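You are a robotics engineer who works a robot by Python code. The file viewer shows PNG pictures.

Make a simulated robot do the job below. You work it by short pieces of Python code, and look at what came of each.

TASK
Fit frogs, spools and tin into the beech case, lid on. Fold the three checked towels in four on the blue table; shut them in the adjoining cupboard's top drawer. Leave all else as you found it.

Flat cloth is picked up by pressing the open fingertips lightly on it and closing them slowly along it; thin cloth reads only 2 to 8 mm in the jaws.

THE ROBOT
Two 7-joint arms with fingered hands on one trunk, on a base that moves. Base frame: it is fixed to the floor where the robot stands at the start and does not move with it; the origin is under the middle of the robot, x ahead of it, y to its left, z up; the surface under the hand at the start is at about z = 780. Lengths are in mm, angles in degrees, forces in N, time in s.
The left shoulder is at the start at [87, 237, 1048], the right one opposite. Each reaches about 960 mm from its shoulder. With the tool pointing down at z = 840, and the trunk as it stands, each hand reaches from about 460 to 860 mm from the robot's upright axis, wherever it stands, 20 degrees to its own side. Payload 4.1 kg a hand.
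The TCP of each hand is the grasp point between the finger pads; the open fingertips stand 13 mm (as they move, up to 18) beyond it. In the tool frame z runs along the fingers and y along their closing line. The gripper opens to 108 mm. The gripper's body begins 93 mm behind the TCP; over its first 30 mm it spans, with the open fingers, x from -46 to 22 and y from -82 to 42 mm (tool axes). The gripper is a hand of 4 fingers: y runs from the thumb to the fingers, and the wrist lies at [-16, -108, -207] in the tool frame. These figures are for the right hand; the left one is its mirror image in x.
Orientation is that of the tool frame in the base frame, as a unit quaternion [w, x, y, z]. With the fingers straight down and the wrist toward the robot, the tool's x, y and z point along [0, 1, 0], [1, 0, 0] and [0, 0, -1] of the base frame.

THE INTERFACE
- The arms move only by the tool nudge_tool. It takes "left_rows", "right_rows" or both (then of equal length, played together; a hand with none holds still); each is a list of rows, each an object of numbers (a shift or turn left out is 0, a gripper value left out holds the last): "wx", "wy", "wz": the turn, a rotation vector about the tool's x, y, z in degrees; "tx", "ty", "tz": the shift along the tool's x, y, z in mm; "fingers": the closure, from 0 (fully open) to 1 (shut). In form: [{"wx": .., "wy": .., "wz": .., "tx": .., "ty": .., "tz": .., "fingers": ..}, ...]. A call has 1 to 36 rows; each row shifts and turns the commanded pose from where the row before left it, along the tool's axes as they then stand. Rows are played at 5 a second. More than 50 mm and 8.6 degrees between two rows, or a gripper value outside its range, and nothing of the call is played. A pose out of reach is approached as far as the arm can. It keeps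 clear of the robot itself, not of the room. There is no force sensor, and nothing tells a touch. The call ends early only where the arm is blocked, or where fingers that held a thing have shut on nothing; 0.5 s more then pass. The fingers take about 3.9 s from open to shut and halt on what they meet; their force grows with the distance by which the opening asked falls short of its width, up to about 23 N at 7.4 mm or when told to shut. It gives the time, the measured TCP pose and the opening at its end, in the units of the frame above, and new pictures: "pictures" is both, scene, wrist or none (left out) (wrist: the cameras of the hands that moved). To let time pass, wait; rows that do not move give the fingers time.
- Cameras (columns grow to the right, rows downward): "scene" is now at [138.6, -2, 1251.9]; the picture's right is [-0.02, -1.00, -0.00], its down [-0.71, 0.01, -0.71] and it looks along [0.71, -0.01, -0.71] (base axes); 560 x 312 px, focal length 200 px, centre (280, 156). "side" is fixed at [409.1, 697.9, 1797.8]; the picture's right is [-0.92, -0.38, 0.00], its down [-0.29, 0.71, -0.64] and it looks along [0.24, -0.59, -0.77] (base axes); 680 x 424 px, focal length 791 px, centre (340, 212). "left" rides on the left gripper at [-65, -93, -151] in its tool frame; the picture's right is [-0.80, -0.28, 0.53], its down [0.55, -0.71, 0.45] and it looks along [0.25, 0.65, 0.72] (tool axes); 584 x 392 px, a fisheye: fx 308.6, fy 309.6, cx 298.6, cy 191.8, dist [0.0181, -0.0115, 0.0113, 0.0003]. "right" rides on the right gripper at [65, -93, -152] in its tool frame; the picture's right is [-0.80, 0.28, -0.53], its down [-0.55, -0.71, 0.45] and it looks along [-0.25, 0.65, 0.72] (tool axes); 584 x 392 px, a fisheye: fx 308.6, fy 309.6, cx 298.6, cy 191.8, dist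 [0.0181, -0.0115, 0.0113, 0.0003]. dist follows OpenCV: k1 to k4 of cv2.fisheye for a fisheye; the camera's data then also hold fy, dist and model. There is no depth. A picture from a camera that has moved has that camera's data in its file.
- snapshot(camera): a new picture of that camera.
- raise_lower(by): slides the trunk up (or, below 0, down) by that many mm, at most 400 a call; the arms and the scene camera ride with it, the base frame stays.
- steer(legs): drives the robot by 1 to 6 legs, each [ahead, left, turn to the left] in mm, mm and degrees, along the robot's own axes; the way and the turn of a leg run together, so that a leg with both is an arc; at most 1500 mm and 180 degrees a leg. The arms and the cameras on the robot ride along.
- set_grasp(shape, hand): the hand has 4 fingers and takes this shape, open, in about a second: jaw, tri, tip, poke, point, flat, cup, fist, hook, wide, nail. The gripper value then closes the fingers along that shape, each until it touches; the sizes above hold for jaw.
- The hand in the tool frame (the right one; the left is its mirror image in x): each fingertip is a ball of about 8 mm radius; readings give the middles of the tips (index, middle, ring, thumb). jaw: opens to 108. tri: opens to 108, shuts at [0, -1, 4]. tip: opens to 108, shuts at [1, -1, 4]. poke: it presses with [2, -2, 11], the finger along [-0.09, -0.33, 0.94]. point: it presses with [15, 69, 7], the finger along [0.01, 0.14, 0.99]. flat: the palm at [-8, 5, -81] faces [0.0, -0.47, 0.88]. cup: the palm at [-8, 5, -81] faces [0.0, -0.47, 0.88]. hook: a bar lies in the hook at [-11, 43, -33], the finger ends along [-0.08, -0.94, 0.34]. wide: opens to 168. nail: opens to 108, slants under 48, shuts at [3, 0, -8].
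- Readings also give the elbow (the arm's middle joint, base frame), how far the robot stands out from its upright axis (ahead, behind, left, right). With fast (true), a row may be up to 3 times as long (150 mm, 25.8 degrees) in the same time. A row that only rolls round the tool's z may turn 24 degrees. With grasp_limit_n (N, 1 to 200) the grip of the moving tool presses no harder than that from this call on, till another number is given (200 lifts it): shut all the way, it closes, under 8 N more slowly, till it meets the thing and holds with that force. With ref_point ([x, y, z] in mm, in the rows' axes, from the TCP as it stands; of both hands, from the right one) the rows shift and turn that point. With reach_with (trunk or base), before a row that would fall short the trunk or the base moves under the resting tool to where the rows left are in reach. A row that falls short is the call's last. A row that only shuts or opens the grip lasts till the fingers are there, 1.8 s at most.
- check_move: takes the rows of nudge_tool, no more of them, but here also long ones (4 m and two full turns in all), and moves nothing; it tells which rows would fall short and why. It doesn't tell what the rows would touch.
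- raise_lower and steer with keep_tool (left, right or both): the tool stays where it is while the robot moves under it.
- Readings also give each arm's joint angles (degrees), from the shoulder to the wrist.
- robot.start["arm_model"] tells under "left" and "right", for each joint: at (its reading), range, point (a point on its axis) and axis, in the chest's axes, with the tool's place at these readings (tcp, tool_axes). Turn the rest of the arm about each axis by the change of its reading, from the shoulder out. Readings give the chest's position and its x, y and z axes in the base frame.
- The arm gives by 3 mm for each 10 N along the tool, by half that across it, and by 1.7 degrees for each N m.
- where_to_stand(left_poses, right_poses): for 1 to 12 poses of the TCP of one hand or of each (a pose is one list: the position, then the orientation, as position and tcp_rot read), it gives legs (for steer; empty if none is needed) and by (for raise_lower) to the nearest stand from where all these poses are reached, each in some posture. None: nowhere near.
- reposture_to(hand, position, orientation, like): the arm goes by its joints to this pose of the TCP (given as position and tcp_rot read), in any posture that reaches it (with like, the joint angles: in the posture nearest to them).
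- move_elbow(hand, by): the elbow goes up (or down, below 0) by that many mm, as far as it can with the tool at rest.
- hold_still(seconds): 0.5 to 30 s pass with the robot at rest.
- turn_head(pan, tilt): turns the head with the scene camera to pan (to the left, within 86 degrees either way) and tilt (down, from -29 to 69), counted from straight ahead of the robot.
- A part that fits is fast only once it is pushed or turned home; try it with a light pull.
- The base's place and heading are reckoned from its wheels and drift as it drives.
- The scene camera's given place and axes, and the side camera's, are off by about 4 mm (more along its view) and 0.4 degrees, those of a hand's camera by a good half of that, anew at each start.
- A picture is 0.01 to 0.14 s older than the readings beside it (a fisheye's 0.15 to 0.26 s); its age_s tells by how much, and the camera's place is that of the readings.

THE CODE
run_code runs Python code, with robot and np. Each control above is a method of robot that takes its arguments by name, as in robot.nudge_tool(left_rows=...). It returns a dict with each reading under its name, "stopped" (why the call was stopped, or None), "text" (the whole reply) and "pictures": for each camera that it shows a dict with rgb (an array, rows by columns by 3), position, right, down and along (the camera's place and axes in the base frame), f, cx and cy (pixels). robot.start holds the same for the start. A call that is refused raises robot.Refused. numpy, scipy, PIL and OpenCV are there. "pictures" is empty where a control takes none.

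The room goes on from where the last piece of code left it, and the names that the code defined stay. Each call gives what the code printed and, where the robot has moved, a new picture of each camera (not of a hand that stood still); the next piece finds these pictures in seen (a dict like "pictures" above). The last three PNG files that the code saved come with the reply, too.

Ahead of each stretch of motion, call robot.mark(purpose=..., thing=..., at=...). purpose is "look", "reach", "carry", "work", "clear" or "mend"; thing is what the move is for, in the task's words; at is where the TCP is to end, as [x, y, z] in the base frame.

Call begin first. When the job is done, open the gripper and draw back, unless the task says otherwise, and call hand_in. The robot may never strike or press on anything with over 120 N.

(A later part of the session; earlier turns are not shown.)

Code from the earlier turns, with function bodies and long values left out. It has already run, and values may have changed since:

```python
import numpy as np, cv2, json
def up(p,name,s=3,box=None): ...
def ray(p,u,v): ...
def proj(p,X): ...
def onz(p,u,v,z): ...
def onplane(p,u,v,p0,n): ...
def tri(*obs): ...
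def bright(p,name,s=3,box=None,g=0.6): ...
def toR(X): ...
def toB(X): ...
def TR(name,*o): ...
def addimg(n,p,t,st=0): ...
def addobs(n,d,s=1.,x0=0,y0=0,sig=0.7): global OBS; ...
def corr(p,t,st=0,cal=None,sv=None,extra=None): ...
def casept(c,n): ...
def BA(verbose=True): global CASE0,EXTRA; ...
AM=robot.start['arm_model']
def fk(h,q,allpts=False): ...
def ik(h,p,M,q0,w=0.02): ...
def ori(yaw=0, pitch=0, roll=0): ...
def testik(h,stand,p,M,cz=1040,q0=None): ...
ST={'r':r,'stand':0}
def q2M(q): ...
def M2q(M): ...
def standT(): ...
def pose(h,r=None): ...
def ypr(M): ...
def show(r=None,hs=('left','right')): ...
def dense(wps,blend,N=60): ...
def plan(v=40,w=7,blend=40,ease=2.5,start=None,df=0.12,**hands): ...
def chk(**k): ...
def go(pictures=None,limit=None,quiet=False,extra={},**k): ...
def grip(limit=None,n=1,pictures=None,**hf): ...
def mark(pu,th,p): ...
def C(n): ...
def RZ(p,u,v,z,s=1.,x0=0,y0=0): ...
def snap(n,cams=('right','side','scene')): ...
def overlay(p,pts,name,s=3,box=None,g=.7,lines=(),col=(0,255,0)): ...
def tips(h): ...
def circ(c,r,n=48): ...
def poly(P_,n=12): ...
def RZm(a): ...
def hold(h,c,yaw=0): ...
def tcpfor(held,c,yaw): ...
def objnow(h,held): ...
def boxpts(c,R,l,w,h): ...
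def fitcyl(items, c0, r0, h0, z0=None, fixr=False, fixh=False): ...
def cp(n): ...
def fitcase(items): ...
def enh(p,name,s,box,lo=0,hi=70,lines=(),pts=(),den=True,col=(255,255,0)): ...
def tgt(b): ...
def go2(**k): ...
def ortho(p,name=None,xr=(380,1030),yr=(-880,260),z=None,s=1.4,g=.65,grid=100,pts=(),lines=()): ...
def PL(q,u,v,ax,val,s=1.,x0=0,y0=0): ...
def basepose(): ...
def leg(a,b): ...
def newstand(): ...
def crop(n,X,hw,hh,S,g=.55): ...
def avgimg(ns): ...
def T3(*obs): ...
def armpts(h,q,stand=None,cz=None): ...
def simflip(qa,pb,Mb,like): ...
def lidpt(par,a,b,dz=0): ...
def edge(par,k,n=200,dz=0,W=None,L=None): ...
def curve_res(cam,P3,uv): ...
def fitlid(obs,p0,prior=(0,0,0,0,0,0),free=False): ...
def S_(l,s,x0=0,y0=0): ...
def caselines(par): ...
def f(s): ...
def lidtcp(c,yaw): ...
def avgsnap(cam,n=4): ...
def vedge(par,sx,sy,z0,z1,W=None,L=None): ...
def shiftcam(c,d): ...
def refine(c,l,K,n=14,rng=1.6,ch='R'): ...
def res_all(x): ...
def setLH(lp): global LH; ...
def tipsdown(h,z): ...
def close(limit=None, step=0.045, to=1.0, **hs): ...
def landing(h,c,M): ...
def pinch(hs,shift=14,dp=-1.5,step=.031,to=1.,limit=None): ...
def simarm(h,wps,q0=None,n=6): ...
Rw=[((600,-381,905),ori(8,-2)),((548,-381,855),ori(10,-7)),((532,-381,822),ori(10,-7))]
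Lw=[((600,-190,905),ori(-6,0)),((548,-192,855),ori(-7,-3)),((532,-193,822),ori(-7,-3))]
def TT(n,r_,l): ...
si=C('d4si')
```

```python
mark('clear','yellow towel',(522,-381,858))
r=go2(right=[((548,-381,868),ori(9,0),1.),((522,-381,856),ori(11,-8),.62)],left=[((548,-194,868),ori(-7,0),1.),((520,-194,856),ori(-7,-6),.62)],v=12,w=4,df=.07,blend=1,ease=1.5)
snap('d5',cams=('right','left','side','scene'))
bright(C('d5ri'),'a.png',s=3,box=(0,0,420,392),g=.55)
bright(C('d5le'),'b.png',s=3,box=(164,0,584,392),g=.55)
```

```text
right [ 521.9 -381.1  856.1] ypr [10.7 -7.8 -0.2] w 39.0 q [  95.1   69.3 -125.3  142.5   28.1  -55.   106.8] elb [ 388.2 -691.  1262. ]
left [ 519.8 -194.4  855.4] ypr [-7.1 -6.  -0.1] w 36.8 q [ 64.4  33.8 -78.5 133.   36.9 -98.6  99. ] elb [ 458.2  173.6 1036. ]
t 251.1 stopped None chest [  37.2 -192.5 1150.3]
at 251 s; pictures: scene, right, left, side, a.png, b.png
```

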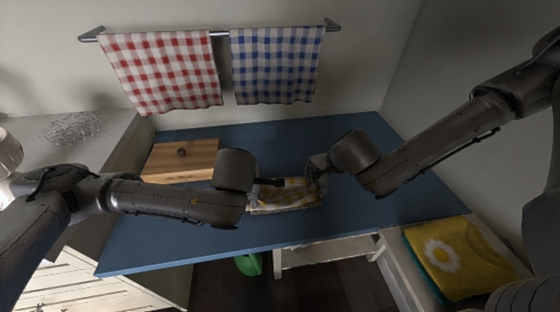

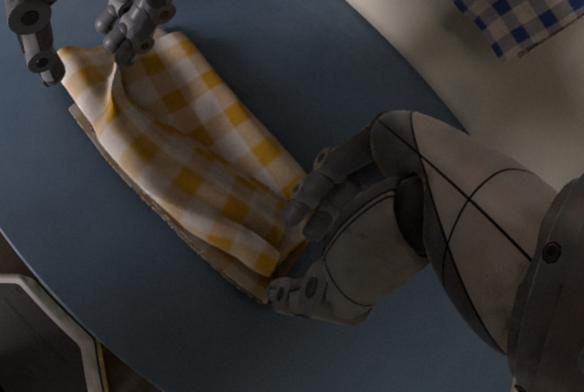

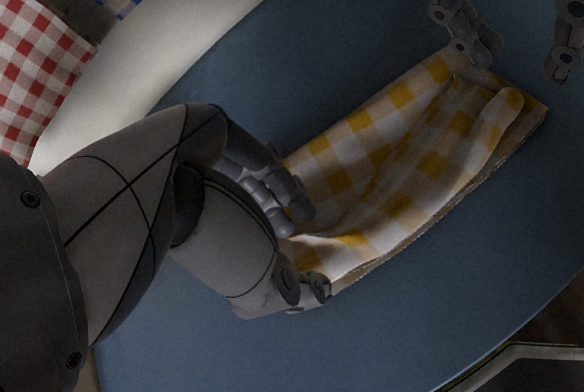

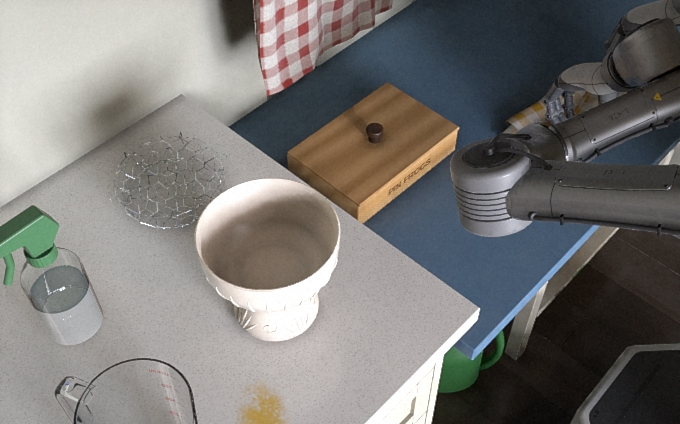

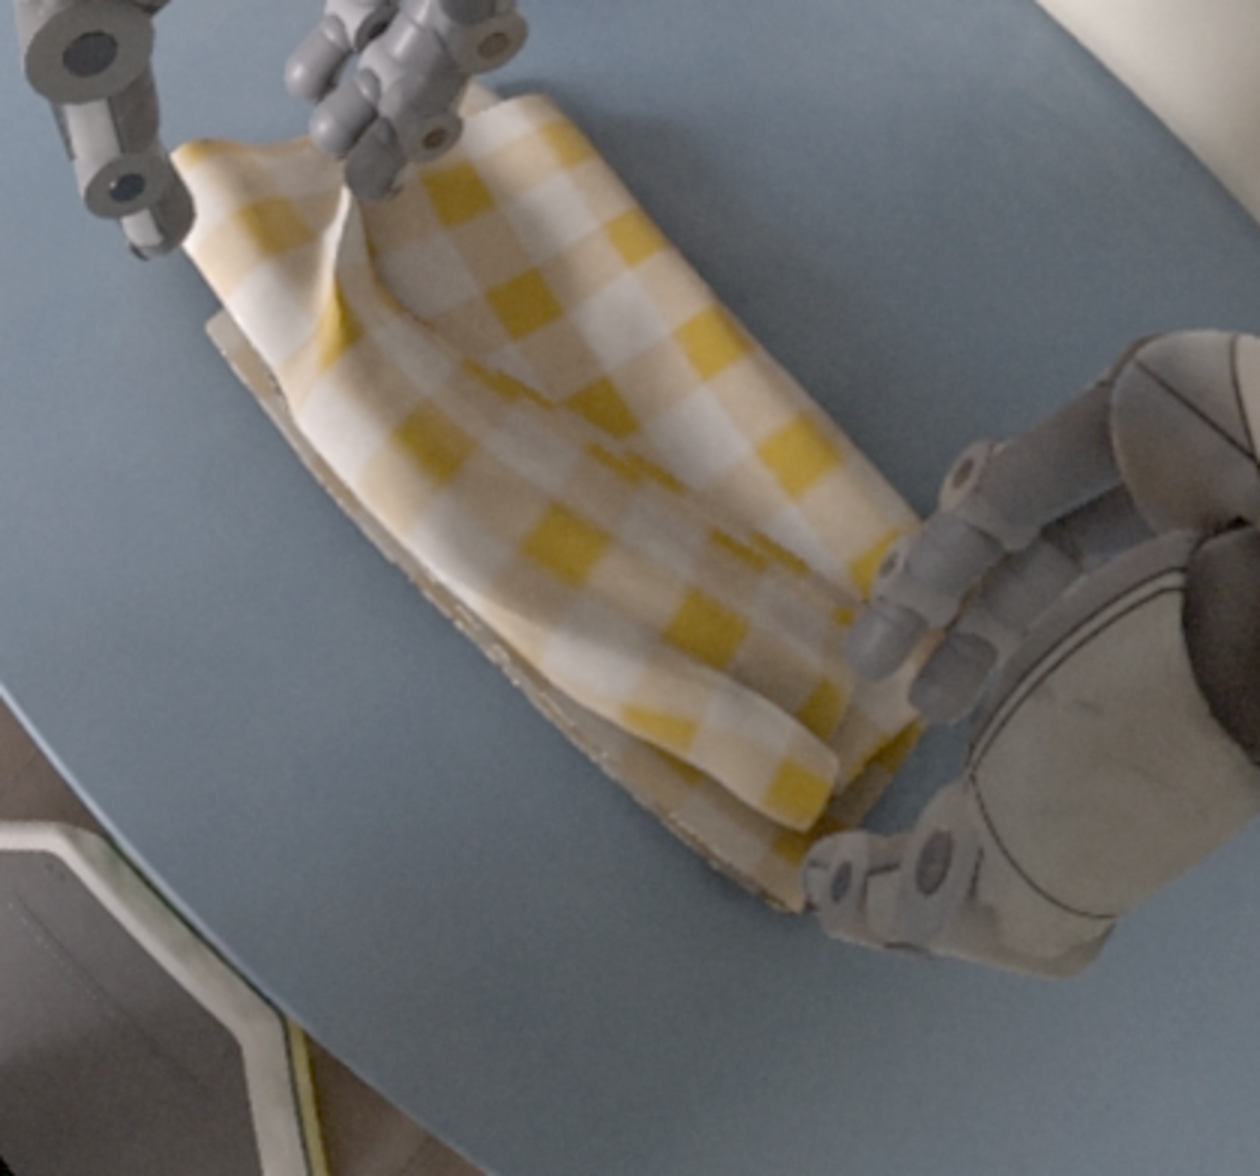

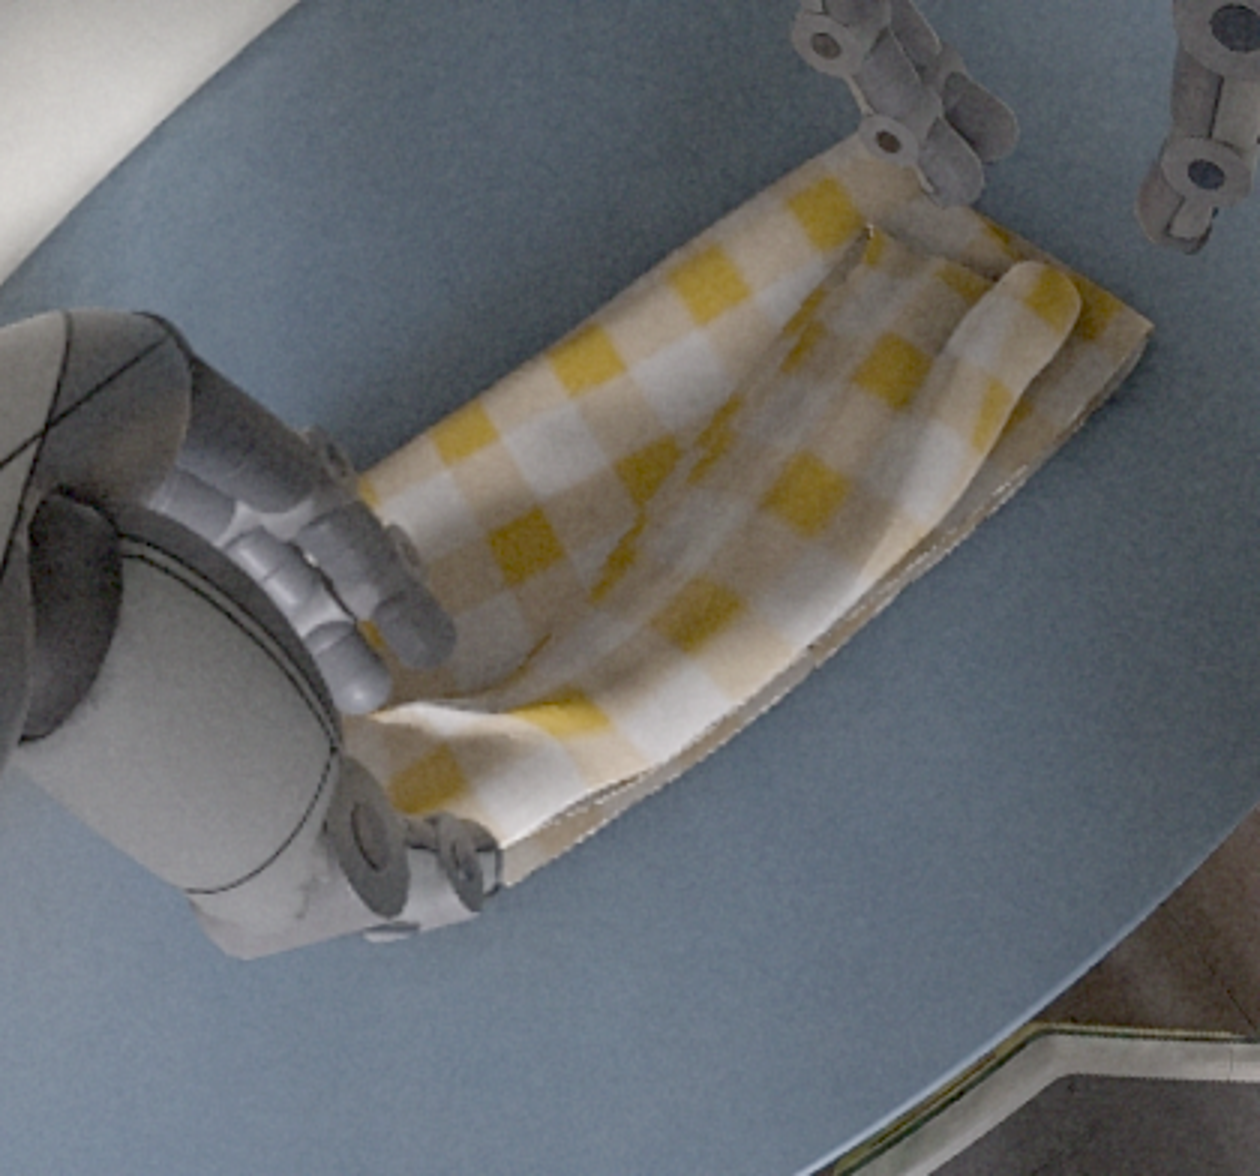

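```python
snap('d6',cams=('right','left','side','scene'))
ri=dict(C('d6ri')); ri['rgb']=avgsnap('right'); le=dict(C('d6le')); le['rgb']=avgsnap('left')
bright(ri,'a.png',s=4.6,box=(40,20,330,315),g=.55)
bright(le,'b.png',s=4.6,box=(265,35,560,310),g=.55)
bright(dict(rgb=avgsnap('scene')),'c.png',s=12,box=(235,160,335,225),g=.55)
```

```text
at 251 s; pictures: a.png, b.png, c.png
```

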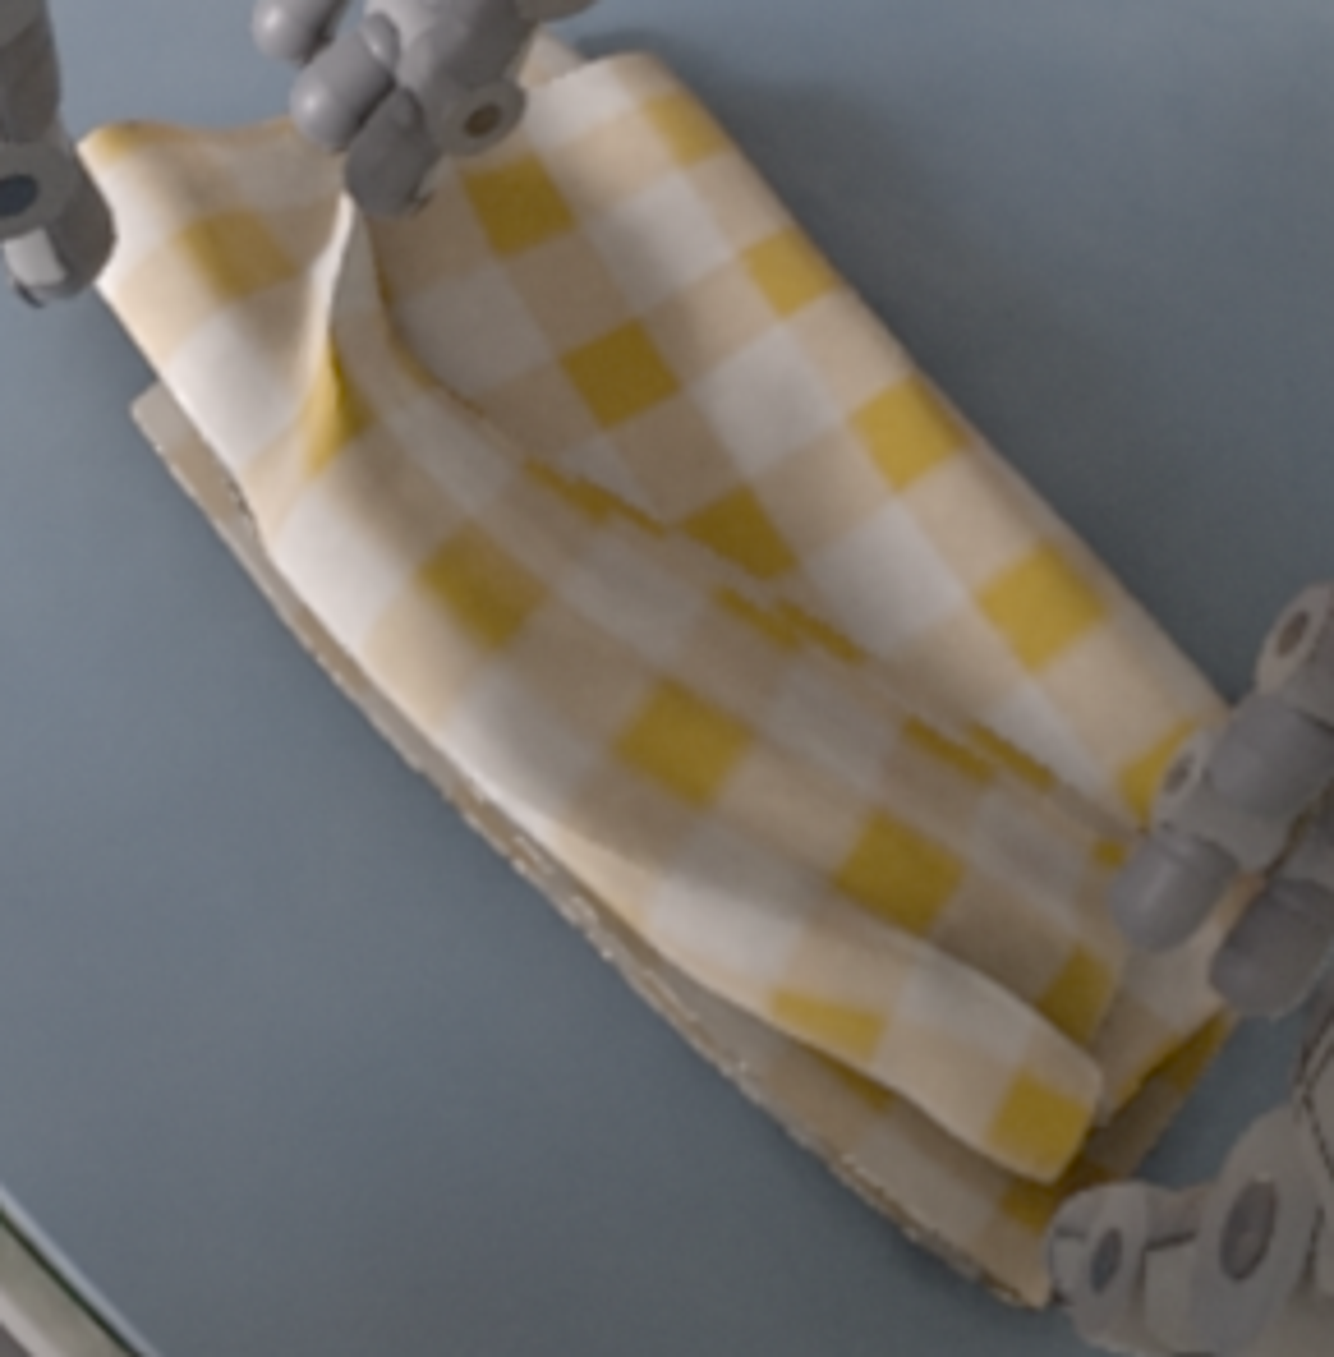

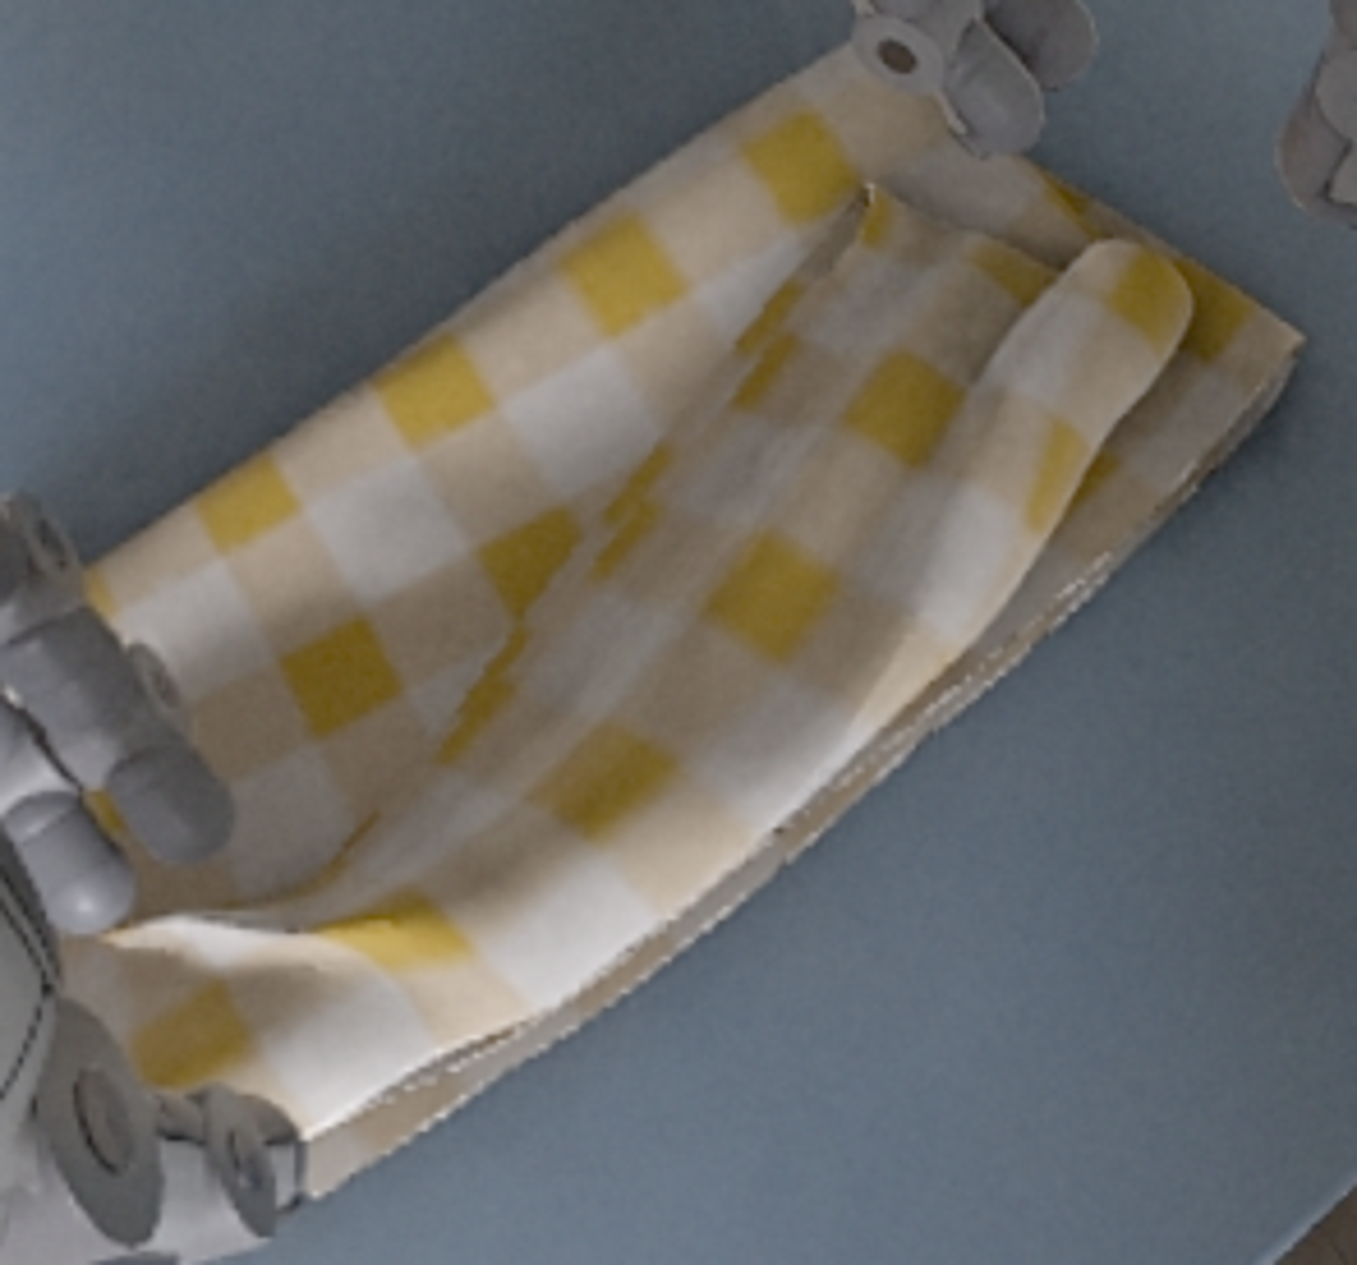

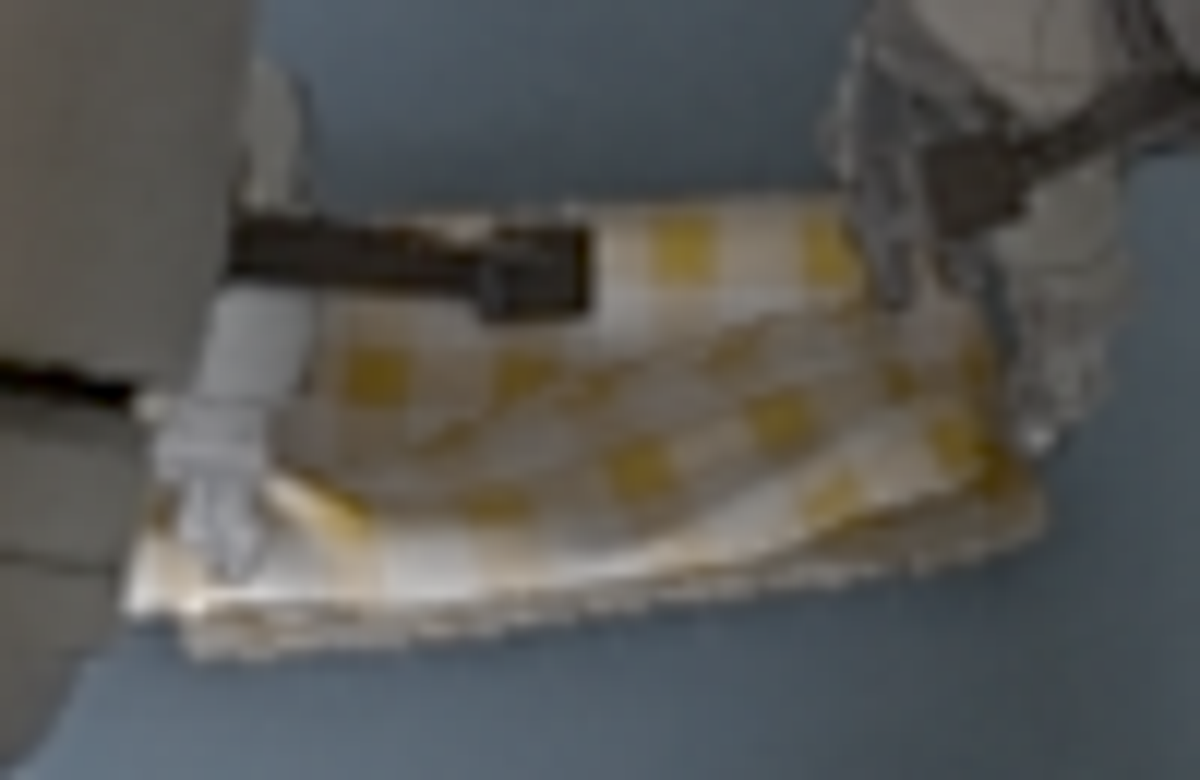

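```python
def TT(r_,l): return T3(('d6ri',)+r_+(4.6,40,20),('d6le',)+l+(4.6,265,35))
for nm,r_,l in [('flapY1',(480,588),(605,780)),('flapY2',(683,743),(772,597)),('flapY3',(897,870),(903,408)),('flapY0',(335,415),(400,935)),('flapYL',(238,255),(190,1040)),
  ('edge1',(570,490),(478,720)),('edge2',(757,620),(622,537)),('edge3',(948,750),(762,370)),('edge4',(1110,852),(875,220)),('apex',(348,195),(150,925)),
  ('rollY3',(828,1022),(1055,470)),('rollY4',(1042,1125),(1150,295)),('topA',(620,375),(342,678)),('topB',(740,535),(530,555)),('topC',(905,435),(433,392)),('topD',(1042,607),(622,275)),('topE',(790,273),(250,500)),('nearL',(130,408),(315,1198)),('nearR',(1045,1305),(1303,338))]:
    print(nm,*TT(r_,l))
```

```text
flapY1 [ 523.  -259.3  816.2] [1.2, 1.2]
flapY2 [ 530.9 -299.   810.4] [1.0, 1.0]
flapY3 [ 539.8 -338.   811.9] [1.0, 1.0]
flapY0 [ 524.2 -220.2  818.1] [0.7, 0.7]
flapYL [ 530.3 -183.6  820.7] [1.3, 1.3]
edge1 [ 554.1 -250.   800.7] [0.8, 0.8]
edge2 [ 562.7 -290.4  800.3] [1.6, 1.6]
edge3 [ 569.6 -331.   801.1] [1.3, 1.3]
edge4 [ 569.6 -363.4  813.4] [1.4, 1.4]
apex [ 549.4 -188.9  826. ] [0.4, 0.4]
rollY3 [ 511.5 -345.   816.2] [1.3, 1.3]
rollY4 [ 520.7 -380.3  818.9] [1.1, 1.1]
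topA [ 581.2 -235.6  796.8] [1.0, 1.0]
topB [ 573.1 -276.3  799.5] [1.3, 1.3]
topC [ 608.7 -283.6  808.9] [1.4, 1.4]
topD [ 601.1 -325.5  808.9] [1.1, 1.1]
topE [ 616.  -243.7  811.5] [1.1, 1.1]
nearL [ 506.5 -179.1  792.5] [0.7, 0.7]
nearR [ 501.5 -401.2  806.3] [0.5, 0.5]
at 251 s; pictures: none, as the robot has not moved
```

```python
show()
snap('e0',cams=('scene','side','left','right'))
bright(C('e0sc'),'a.png',2)
bright(C('e0si'),'b.png',2)
bright(C('e0ri'),'c.png',2)
```

```text
left [ 519.8 -194.4  855.4] ypr [-7.1 -6.  -0.1] w 36.8 q [ 64.4  33.8 -78.5 133.   36.9 -98.6  99. ] elb [ 458.2  173.6 1036. ]
right [ 521.9 -381.1  856.1] ypr [10.7 -7.8 -0.2] w 39.0 q [  95.1   69.3 -125.3  142.5   28.1  -55.   106.8] elb [ 388.2 -691.  1262. ]
t 251.1 stopped None chest [  37.2 -192.5 1150.3]
at 251 s; pictures: a.png, b.png, c.png
```

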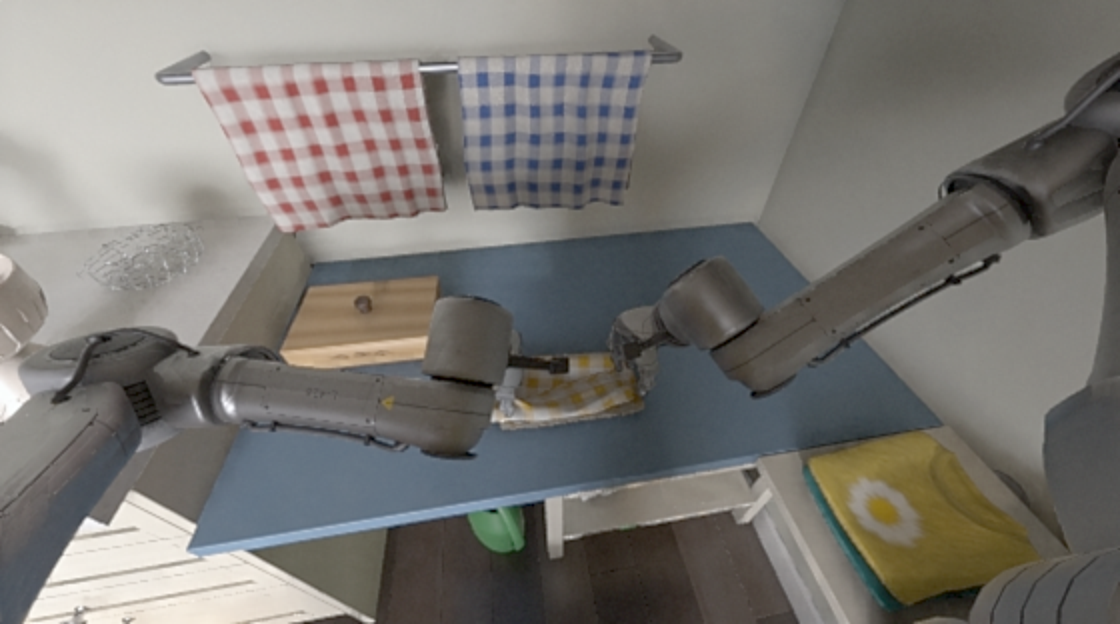

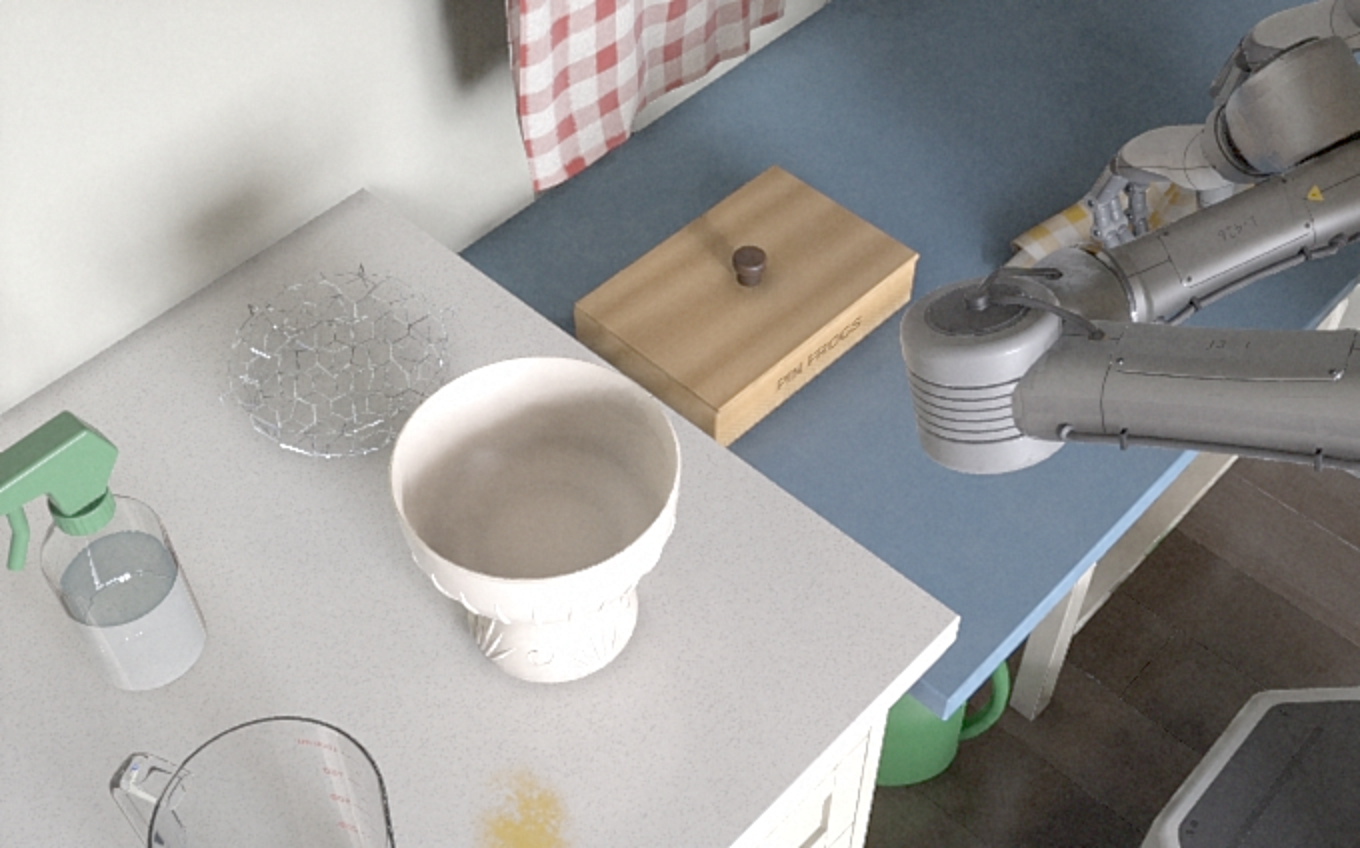

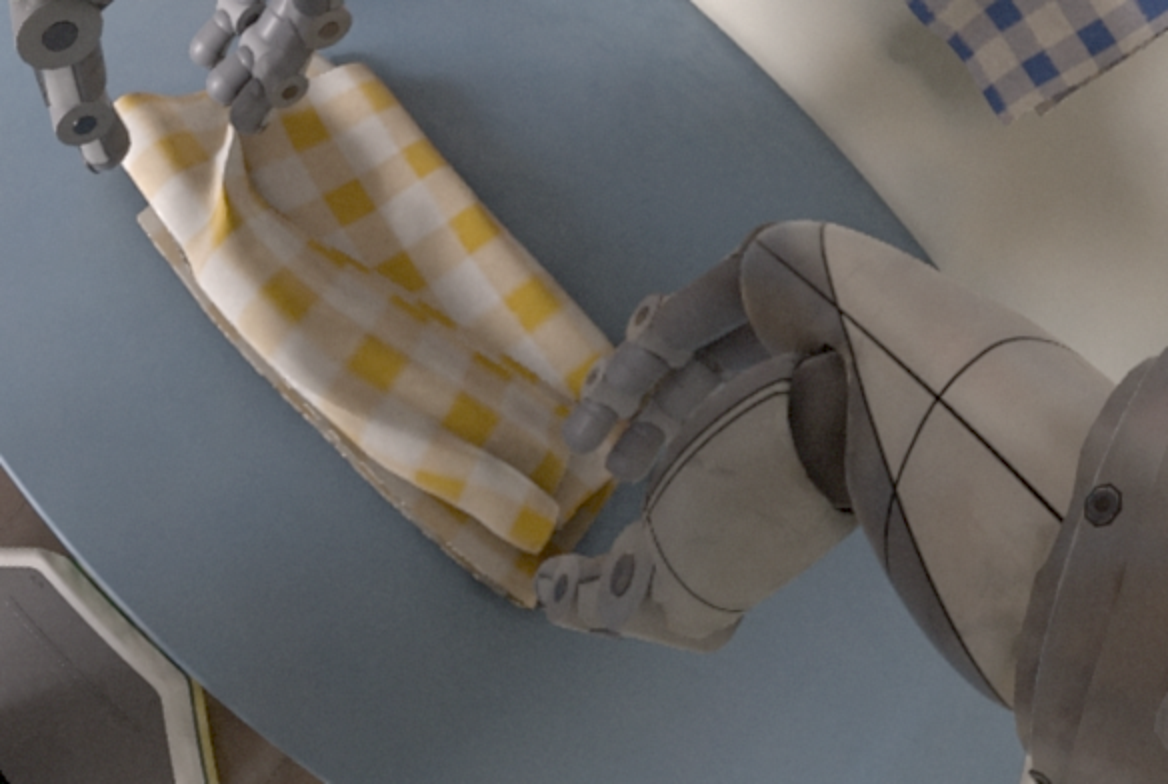

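```python
bright(C('e0le'),'a.png',2)
print(C('e0ri')['position'],C('e0le')['position'])
bright(C('e0ri'),'b.png',4,(40,10,340,320))
bright(C('e0sc'),'c.png',8,(230,160,340,230))
print(ST['r']['left_fingertips'],ST['r']['right_fingertips'])
```

```text
[ 295.8 -462.9 1019.3] [ 321.2 -385.9 1016.2]
[[-9.9, 27.0, 4.1], [10.3, 27.2, 4.2], [27.6, 29.8, 1.4], [1.6, -28.2, 3.1]] [[9.5, 28.1, 4.4], [-8.7, 27.2, 4.5], [-26.6, -7.9, -60.4], [-1.7, -28.5, 2.4]]
at 251 s; pictures: a.png, b.png, c.png
```

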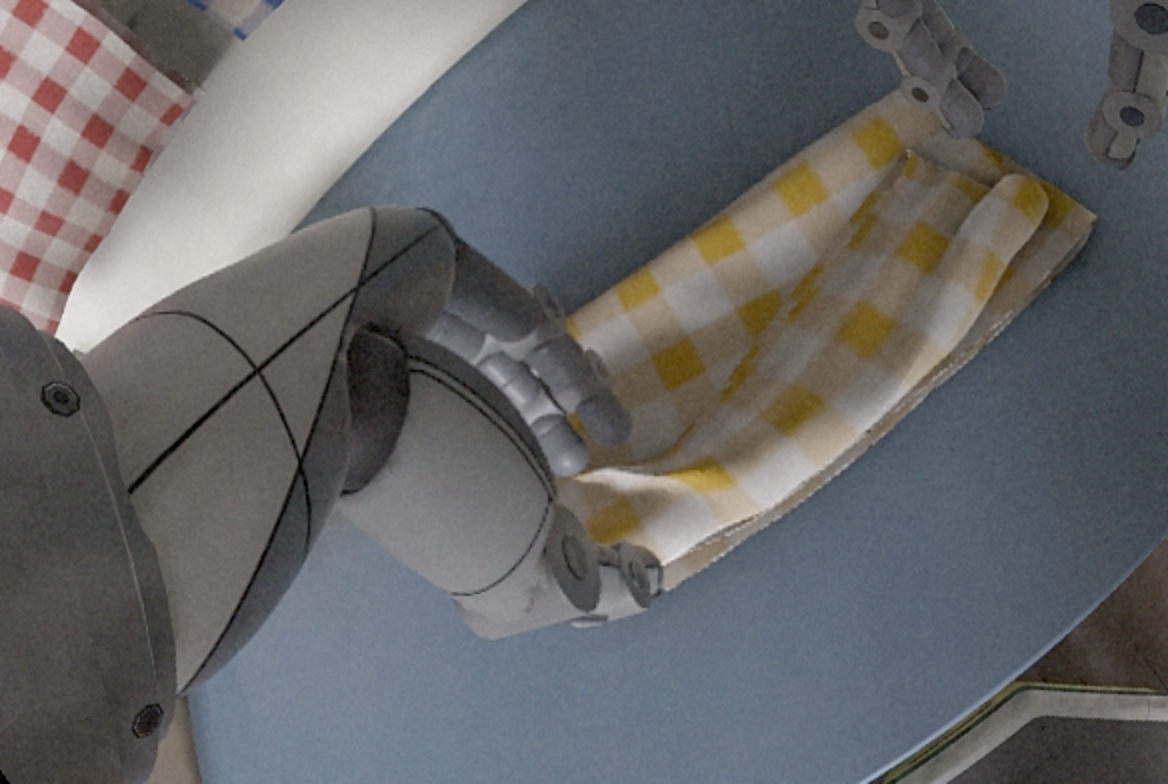

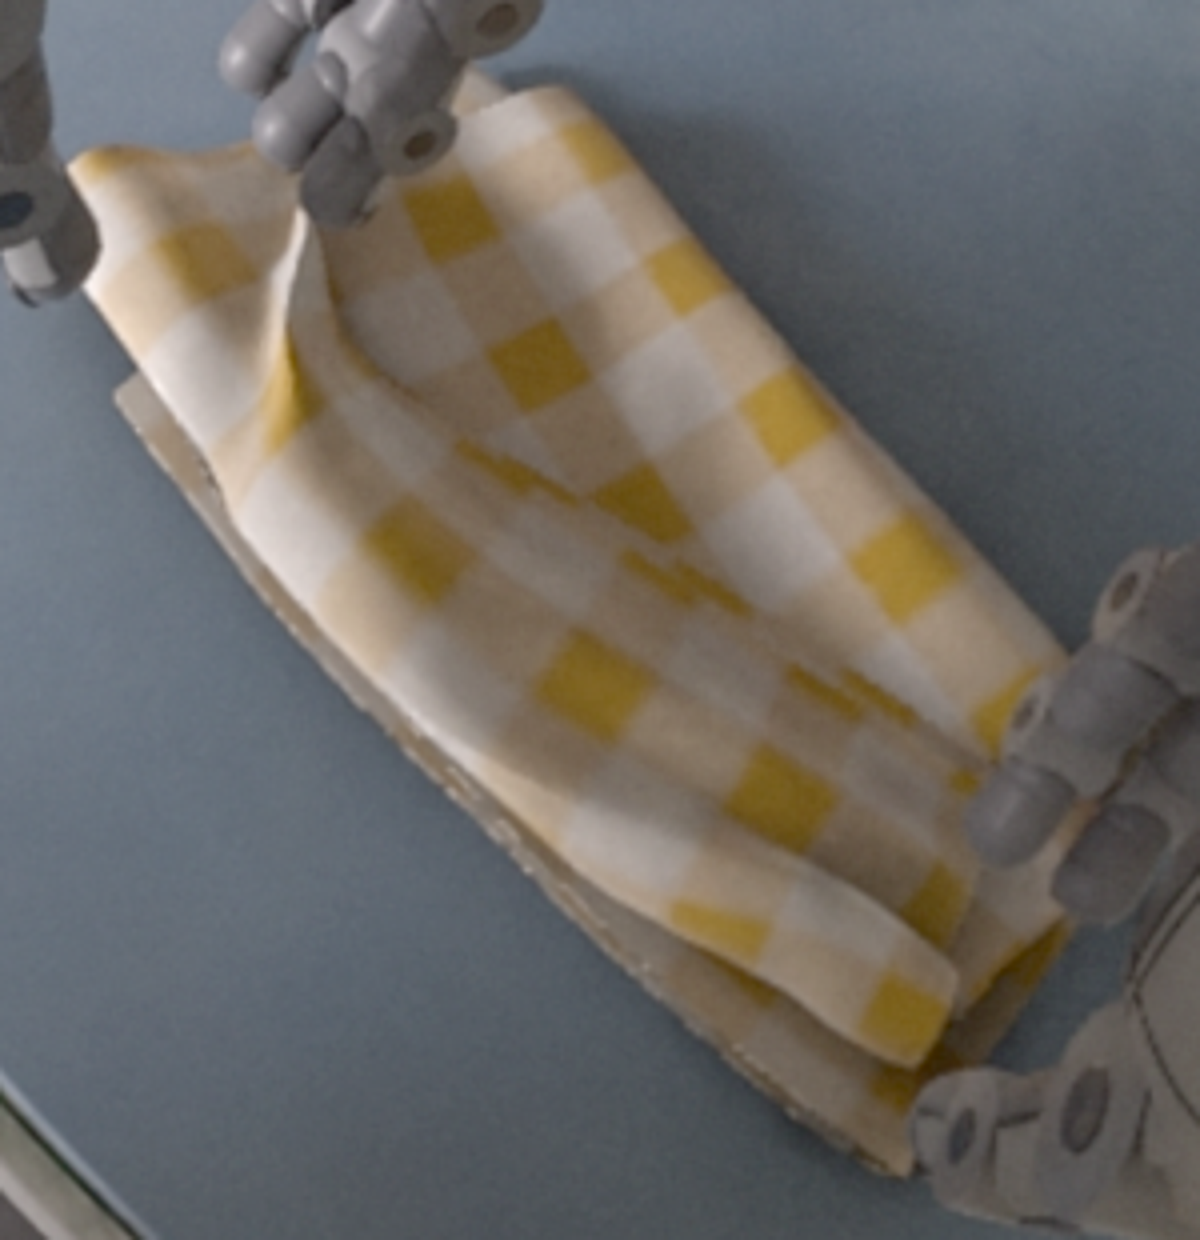

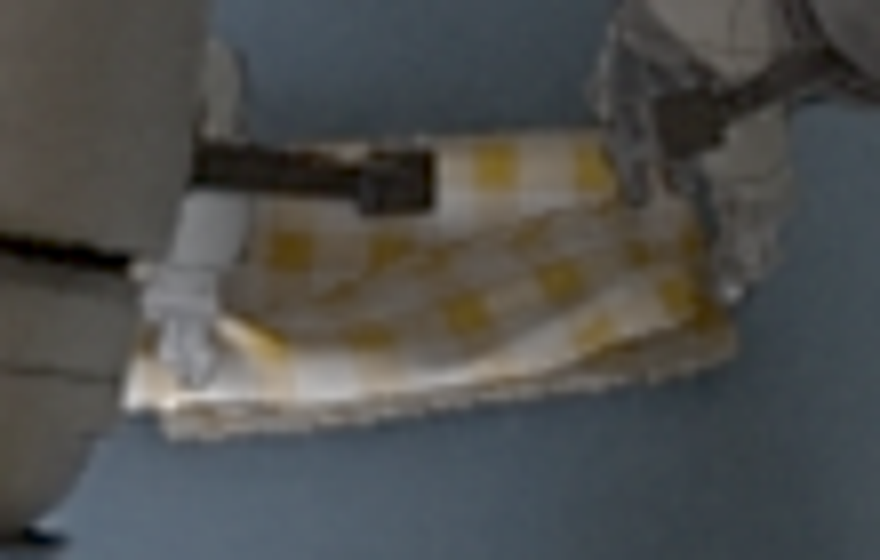

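```python
print(AM['left']['range'],AM['right']['range'])
def span(f): return 123-106*f
def tcp_from_thumb(pt,M,f): return np.array(pt,float)-M@np.array([0,-span(f)/2,2.7])
def tcp_from_finger(pt,M,f): return np.array(pt,float)-M@np.array([0,span(f)/2,4.3])
ML=ori(-8,-18,0);MR=ori(12,-18,0)
fL=.76;fR=.76
pL=tcp_from_thumb((523,-187,820),ML,fL);pR=tcp_from_thumb((542,-358,816),MR,fR)
print(pL,pR,pL+ML@[0,span(fL)/2,4.3],pR+MR@[0,span(fR)/2,4.3])
simarm('left',[(pL,ML),((640,-205,925),ori(-8,0,0)),((515,-208,808),ori(-8,-3,0))])
simarm('right',[(pR,MR),((640,-385,925),ori(10,0,0)),((515,-388,808),ori(10,-6,0))])
pts=[]
for h,p,M,f in(('left',pL,ML,fL),('right',pR,MR,fR)):
    for x in(-9.5,9.5): pts.append(p+M@[x,span(f)/2,4.3]-[0,0,8])
    pts.append(p+M@[0,-span(f)/2,2.7]-[0,0,8])
overlay(C('e0ri'),pts,'a.png',4,(40,10,340,320))
overlay(C('e0le'),pts,'b.png',4,(260,20,570,310))
print(T3(('e0le',908,153,2,0,0),('e0sc',622,207,8,230,160)))
rows,path=plan(left=[(pL+[2,0,30],ML,fL),(pL,ML,fL)],right=[(pR+[2,0,30],MR,fR),(pR,MR,fR)],v=14,blend=15)
print(robot.check_move(**rows)['text'])
```

```text
[[-66.0, 170.0], [-23.0, 147.0], [-147.0, 147.0], [2.0, 144.0], [-164.0, 164.0], [-115.0, 115.0], [-172.0, 172.0]] [[-66.0, 170.0], [-23.0, 147.0], [-147.0, 147.0], [2.0, 144.0], [-164.0, 164.0], [-115.0, 115.0], [-172.0, 172.0]]
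[ 543.8 -189.9  816. ] [ 562.6 -353.6  812. ] [ 562.5 -192.5  805.4] [ 581.  -349.7  801.4]
left [ 544. -190.  816.] q [ 64.  33. -76. 121.  49. -90.  89.] e 0.0 el [ 458.  170. 1033.] wr [ 507. -168. 1046.]
left [ 640 -205  925] q [ 72.  34. -72. 117.  42. -89.  86.] e 0.0 el [ 478.  161. 1092.] wr [ 535. -174. 1132.]
left [ 515 -208  808] q [ 60.  31. -85. 128.  26. -96.  99.] e 0.0 el [ 448.  161. 1002.] wr [ 421. -178. 1020.]
right [ 563. -354.  812.] q [  97.   57. -125.  127.   48.  -44.   98.] e 0.0 el [ 441. -627. 1260.] wr [ 528. -377. 1042.]
right [ 640 -385  925] q [ 103.   69. -122.  128.   38.  -45.   98.] e 0.0 el [ 387. -677. 1300.] wr [ 536. -420. 1132.]
right [ 515 -388  808] q [  85.   67. -125.  139.   17.  -56.  111.] e 0.0 el [ 393. -697. 1215.] wr [ 433. -419. 1025.]
(array([ 582.9, -375.8,  797.2]), [4.3, 4.3])
every row is in reach
left fingertips at the last pose, as now bent (base frame): [[461.0, -385.0, 804.0], [471.0, -368.0, 803.0], [481.0, -353.0, 806.0], [420.0, -351.0, 822.0]]
right fingertips at the last pose, as now bent (base frame): [[431.0, -519.0, 799.0], [428.0, -537.0, 799.0], [412.0, -553.0, 871.0], [377.0, -523.0, 817.0]]
at 251 s; pictures: scene, side, a.png, b.png
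```

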